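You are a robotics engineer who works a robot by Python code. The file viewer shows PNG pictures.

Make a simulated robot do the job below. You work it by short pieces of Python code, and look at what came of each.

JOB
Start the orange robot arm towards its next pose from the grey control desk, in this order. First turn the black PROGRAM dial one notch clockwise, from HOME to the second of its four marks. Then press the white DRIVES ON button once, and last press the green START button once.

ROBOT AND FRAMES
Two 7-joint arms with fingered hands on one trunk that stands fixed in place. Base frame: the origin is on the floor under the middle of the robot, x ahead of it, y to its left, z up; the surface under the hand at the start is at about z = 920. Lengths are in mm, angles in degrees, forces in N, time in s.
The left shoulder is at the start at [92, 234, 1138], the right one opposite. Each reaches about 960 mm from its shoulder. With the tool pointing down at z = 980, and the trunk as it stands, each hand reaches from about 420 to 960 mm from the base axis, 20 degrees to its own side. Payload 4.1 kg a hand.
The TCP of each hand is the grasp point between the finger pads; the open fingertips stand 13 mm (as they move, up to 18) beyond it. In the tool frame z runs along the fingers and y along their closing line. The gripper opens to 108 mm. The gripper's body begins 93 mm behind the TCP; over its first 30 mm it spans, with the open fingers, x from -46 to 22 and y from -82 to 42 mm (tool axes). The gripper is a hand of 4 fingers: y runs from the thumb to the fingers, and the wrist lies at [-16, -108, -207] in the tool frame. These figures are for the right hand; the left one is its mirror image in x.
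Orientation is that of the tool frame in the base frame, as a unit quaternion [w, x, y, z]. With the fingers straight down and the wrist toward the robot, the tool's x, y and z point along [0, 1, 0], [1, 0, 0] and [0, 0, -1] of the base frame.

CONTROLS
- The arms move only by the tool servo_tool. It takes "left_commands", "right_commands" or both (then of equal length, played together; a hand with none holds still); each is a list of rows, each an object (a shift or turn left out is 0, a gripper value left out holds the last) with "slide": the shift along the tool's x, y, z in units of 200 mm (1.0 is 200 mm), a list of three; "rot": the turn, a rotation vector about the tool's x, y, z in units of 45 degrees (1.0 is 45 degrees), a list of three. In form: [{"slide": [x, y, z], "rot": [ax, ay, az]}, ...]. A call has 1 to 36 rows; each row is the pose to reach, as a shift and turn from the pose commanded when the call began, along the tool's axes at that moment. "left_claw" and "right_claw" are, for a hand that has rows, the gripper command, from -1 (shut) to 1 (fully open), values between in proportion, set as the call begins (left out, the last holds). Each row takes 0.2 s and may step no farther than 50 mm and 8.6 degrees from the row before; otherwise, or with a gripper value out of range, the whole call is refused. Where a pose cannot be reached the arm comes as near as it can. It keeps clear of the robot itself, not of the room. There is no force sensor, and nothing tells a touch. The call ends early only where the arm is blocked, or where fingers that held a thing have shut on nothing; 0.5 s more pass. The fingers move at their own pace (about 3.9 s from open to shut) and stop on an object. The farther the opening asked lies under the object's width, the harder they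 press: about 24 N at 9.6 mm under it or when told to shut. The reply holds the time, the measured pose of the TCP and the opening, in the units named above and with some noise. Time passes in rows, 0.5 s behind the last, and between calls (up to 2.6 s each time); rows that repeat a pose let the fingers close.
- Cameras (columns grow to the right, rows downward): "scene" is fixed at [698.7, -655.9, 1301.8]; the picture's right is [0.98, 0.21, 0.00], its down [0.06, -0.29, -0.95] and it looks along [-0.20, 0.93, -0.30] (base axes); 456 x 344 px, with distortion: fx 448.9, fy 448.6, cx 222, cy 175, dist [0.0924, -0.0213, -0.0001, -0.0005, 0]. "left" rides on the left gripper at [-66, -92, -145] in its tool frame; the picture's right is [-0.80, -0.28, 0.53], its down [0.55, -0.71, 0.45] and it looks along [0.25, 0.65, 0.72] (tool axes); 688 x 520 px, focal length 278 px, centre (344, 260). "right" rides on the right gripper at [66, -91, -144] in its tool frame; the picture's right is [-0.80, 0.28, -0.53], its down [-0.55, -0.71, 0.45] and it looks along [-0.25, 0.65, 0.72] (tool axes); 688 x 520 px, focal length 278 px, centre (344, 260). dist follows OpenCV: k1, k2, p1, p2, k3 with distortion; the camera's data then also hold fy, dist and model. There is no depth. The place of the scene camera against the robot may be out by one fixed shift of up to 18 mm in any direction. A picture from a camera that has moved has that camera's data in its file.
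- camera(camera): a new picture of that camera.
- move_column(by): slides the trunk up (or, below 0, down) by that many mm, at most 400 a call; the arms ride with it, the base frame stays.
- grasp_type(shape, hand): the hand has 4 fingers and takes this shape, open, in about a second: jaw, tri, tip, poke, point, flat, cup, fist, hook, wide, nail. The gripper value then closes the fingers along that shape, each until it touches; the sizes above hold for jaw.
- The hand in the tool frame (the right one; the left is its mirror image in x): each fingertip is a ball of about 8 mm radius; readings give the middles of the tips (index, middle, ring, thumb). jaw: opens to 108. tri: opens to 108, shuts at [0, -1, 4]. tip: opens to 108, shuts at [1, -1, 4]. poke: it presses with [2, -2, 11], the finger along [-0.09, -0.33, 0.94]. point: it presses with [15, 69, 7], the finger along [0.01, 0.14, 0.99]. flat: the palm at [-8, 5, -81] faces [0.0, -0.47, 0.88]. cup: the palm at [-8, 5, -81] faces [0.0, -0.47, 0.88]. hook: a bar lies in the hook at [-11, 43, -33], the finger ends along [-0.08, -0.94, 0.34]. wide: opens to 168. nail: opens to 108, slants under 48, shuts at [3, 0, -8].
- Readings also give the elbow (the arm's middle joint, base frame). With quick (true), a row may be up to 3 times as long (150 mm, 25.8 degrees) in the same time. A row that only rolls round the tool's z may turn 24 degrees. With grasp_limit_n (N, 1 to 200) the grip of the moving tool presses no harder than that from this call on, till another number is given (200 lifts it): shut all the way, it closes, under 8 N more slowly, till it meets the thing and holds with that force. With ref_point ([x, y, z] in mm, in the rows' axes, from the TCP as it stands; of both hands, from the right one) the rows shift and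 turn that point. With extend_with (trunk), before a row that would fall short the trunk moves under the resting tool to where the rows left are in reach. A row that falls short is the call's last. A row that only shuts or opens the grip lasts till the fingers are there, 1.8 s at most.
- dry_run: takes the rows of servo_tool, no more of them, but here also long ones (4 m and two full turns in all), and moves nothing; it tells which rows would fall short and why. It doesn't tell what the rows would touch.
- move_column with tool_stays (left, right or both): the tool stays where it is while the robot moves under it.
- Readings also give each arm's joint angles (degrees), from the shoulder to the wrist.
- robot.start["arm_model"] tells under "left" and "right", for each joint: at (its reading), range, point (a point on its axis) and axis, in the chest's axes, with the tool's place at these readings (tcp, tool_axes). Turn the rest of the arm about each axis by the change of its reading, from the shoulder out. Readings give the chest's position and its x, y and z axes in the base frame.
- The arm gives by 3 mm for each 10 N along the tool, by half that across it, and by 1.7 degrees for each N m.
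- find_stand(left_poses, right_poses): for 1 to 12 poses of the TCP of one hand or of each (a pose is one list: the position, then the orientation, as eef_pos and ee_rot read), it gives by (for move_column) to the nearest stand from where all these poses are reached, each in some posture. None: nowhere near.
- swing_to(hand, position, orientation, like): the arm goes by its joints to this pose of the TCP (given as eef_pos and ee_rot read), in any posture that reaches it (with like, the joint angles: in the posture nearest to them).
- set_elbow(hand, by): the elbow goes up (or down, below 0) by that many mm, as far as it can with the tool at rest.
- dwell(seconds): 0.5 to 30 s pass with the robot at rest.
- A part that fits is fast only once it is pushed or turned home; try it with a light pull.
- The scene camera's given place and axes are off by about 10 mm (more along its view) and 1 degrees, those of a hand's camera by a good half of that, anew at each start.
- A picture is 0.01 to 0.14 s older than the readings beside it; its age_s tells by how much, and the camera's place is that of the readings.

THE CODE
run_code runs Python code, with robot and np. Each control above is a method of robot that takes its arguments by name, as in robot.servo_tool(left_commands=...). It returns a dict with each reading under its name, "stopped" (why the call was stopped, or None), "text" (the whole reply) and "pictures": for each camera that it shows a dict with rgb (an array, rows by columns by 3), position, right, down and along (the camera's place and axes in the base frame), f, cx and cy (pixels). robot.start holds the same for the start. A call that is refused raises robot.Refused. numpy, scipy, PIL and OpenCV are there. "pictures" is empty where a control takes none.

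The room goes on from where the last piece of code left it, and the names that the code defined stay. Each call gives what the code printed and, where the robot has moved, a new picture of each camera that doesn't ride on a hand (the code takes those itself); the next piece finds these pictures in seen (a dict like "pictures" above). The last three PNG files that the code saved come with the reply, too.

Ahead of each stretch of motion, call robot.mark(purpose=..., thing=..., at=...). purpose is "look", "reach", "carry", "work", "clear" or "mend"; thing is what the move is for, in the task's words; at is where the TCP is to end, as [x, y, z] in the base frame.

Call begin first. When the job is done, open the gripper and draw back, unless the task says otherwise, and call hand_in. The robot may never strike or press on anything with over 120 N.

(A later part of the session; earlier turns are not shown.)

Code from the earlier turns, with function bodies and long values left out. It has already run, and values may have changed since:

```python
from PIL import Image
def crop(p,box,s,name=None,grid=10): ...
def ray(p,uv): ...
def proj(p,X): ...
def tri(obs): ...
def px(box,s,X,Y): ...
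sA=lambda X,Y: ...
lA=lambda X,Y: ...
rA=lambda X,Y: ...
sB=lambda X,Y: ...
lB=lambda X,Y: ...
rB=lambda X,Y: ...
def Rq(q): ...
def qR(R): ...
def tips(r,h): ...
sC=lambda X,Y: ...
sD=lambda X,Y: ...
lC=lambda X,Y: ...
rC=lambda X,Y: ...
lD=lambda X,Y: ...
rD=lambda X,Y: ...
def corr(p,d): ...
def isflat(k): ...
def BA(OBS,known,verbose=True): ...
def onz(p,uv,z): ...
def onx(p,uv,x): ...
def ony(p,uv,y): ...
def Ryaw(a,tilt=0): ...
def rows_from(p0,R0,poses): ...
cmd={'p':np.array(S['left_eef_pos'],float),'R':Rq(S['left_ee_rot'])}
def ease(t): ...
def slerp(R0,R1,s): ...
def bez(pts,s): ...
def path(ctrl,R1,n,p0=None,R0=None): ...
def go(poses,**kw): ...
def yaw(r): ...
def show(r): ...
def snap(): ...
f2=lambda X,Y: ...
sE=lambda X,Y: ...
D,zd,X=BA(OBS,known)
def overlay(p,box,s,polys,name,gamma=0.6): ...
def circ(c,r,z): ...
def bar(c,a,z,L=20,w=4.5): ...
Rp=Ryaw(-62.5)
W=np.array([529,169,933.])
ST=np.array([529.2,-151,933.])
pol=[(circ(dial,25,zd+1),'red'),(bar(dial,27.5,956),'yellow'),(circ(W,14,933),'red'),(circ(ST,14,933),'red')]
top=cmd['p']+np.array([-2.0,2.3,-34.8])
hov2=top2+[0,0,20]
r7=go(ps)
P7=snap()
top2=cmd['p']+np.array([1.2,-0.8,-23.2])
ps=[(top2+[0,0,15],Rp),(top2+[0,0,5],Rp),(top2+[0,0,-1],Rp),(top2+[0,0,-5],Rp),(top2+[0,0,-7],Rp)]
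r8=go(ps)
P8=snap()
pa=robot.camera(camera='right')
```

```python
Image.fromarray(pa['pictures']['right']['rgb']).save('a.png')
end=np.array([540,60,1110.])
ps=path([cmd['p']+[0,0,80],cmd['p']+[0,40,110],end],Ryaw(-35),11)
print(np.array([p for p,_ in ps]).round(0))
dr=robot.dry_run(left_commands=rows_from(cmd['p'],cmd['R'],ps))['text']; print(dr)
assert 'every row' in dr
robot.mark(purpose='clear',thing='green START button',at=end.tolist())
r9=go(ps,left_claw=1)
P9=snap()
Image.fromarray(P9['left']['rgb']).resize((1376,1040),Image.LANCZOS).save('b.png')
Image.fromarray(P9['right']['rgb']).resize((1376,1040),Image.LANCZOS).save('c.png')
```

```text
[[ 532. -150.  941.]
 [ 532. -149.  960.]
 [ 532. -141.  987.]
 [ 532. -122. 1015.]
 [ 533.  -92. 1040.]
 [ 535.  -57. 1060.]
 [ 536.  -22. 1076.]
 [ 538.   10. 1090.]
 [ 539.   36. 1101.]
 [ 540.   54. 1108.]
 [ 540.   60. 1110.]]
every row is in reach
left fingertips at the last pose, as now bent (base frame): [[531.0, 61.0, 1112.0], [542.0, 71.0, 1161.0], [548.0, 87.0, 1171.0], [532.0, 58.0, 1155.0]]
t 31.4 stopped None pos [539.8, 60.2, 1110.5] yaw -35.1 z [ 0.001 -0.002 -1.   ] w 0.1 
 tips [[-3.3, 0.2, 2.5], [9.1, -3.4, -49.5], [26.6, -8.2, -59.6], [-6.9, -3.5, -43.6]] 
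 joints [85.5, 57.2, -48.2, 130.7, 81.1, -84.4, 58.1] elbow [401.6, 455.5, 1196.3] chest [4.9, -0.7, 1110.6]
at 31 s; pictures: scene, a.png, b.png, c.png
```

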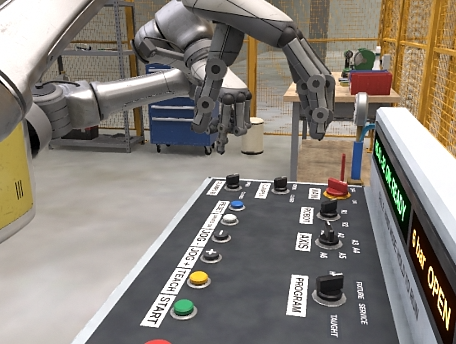

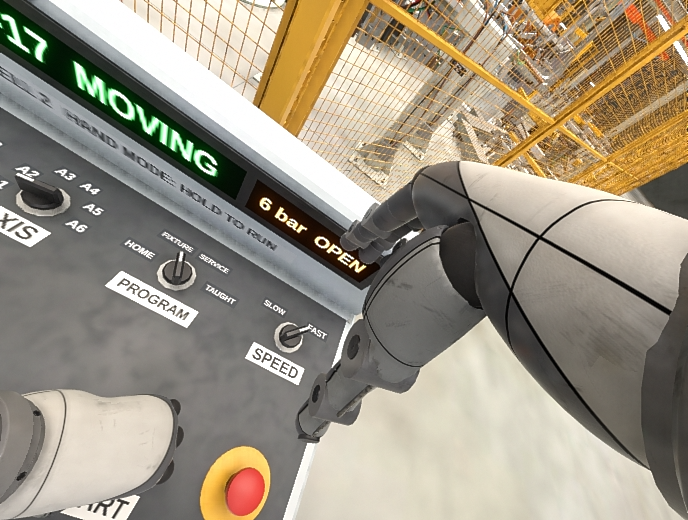

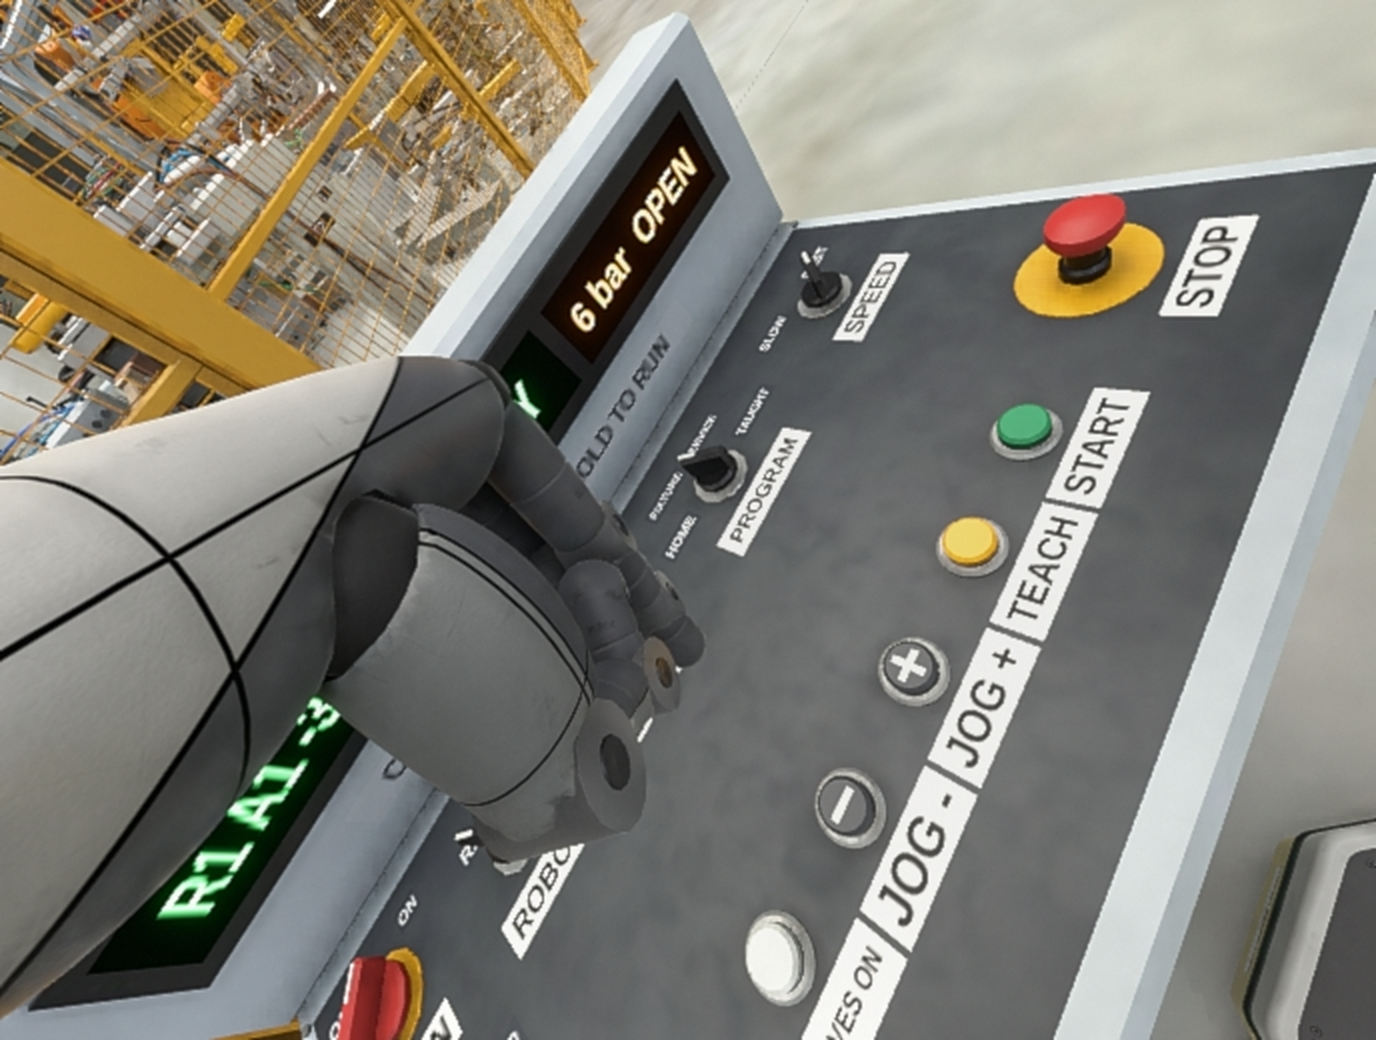

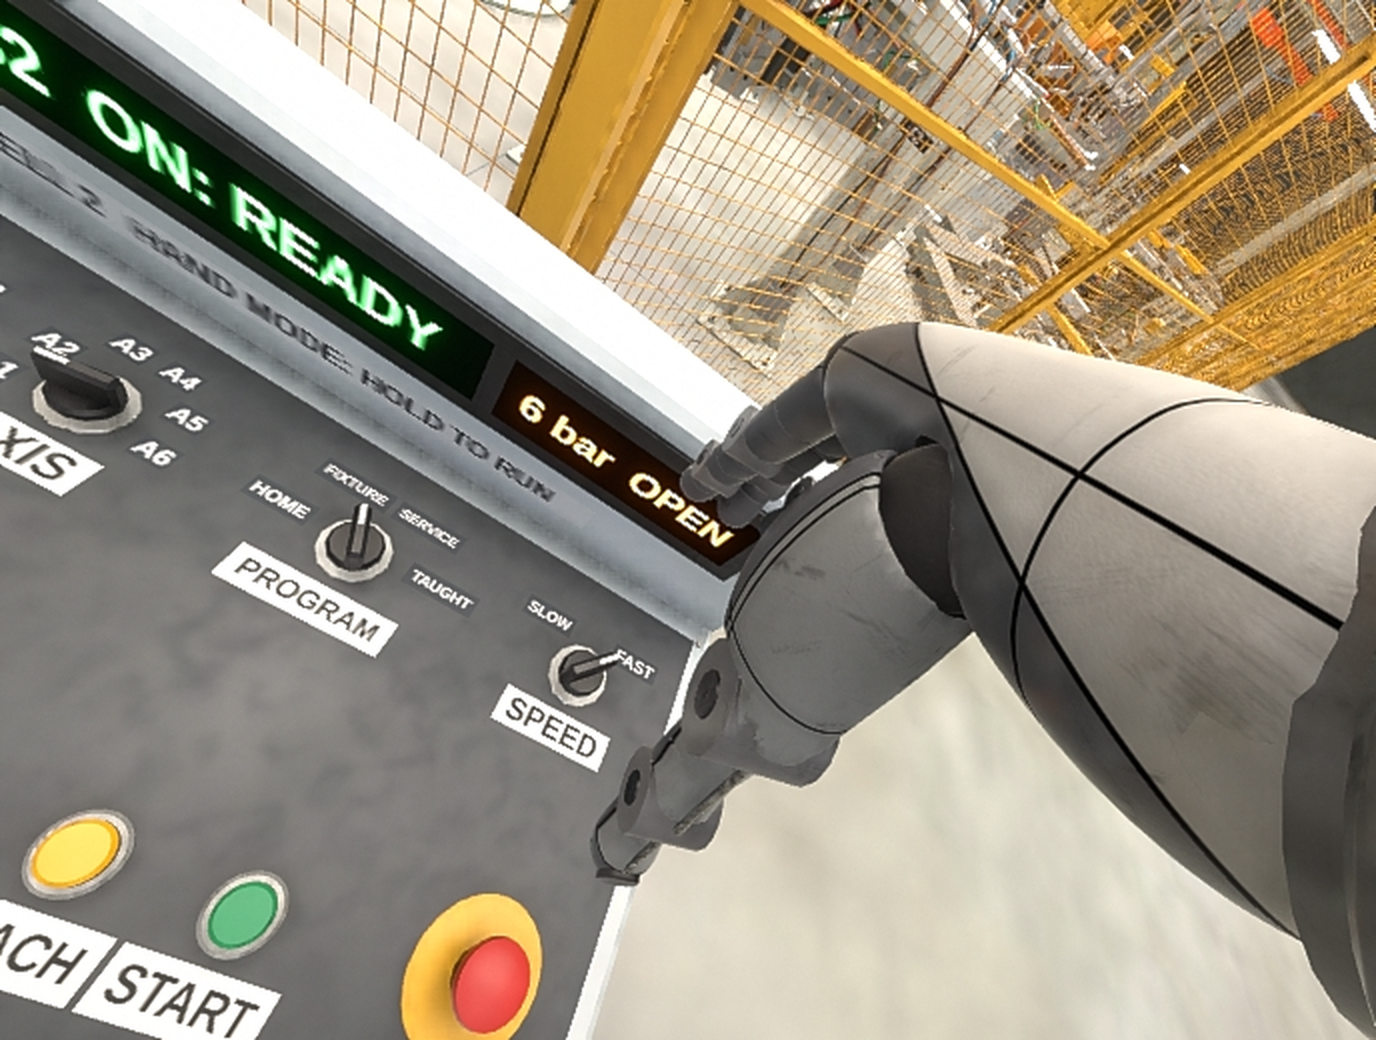

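```python
robot.mark(purpose='clear',thing='green START button',at=end.tolist())
r10=robot.grasp_type(shape='jaw',hand='left'); show(r10)
P10=snap()
Image.fromarray(P10['scene']['rgb']).resize((1368,1032),Image.LANCZOS).save('a.png')
Image.fromarray(P10['right']['rgb']).save('b.png')
```

```text
t 32.4 stopped None pos [539.9, 60.2, 1110.4] yaw -35.2 z [ 0.001 -0.002 -1.   ] w 100.3 
 tips [[-8.5, 56.0, 5.3], [10.4, 52.8, 3.8], [28.8, 56.8, 0.4], [7.9, -59.2, 2.3]] 
 joints [85.4, 57.3, -48.2, 130.7, 81.1, -84.3, 58.0] elbow [401.6, 455.5, 1196.3] chest [4.9, -0.6, 1110.6]
at 32 s; pictures: scene, a.png, b.png
```

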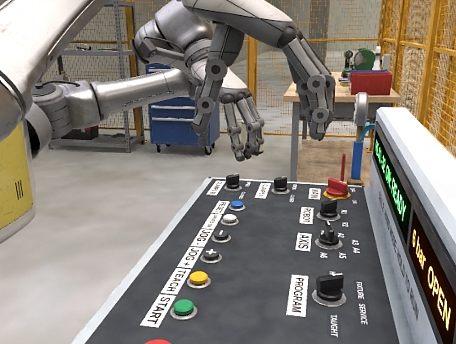

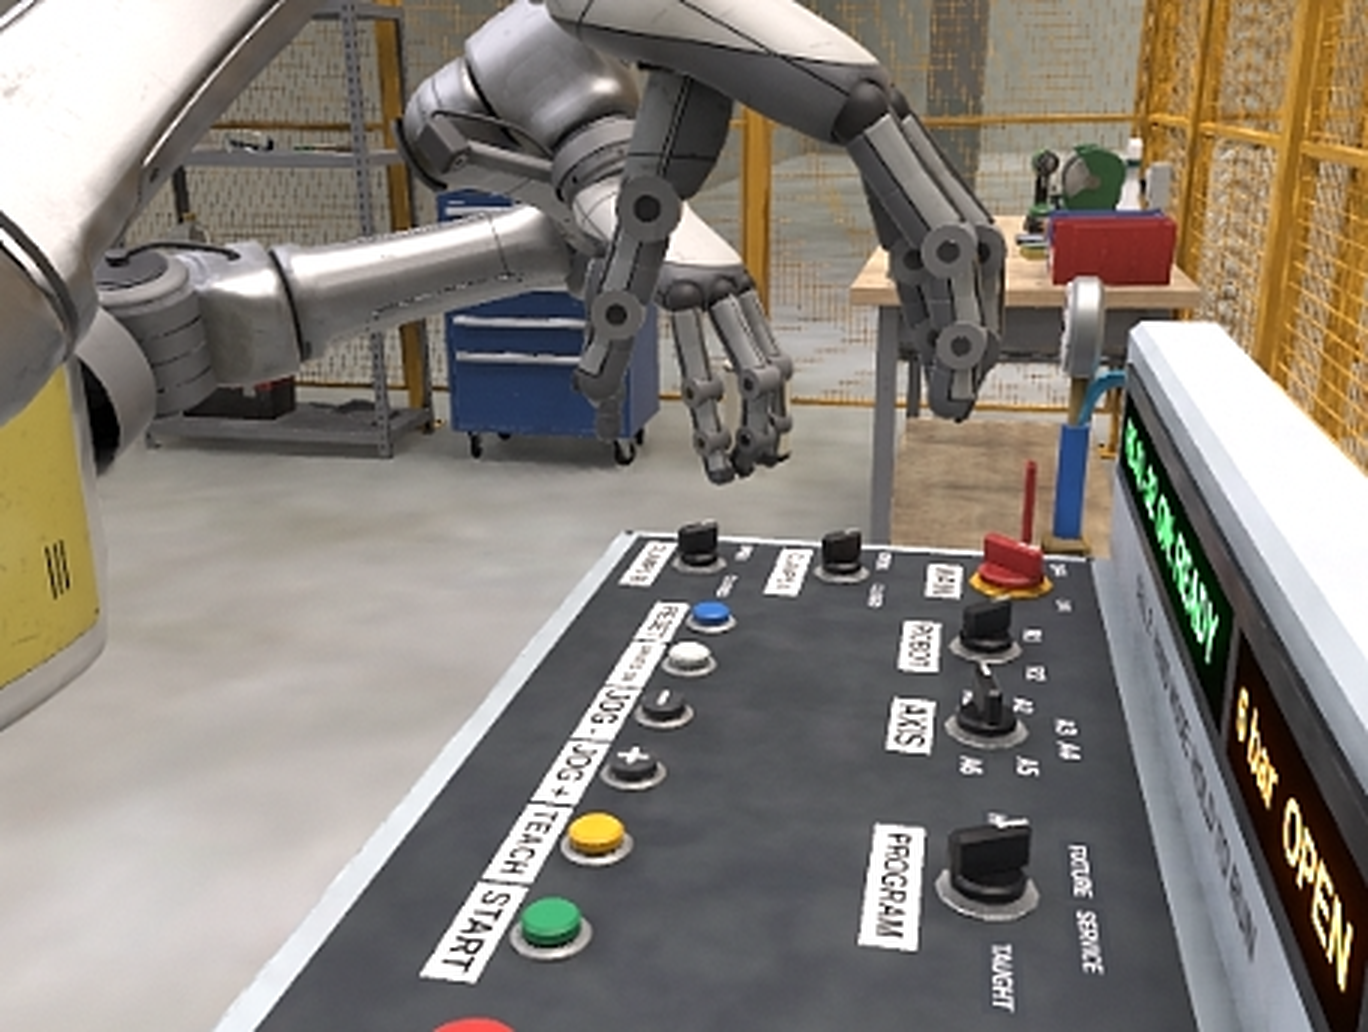

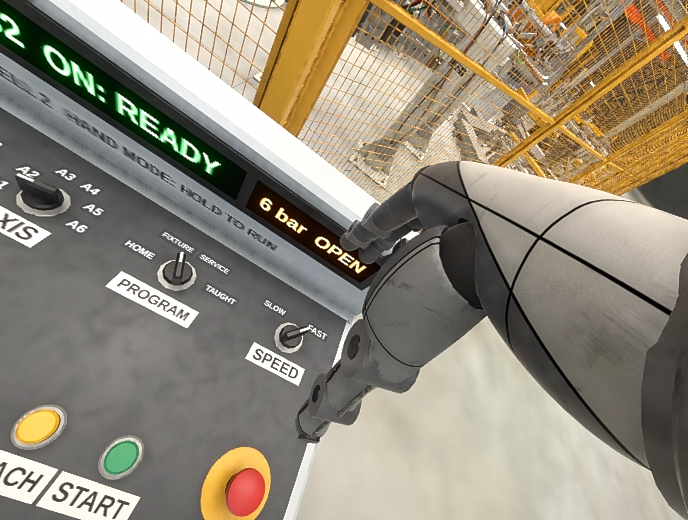

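Request:
hand_in()

```text
Handed in.
```

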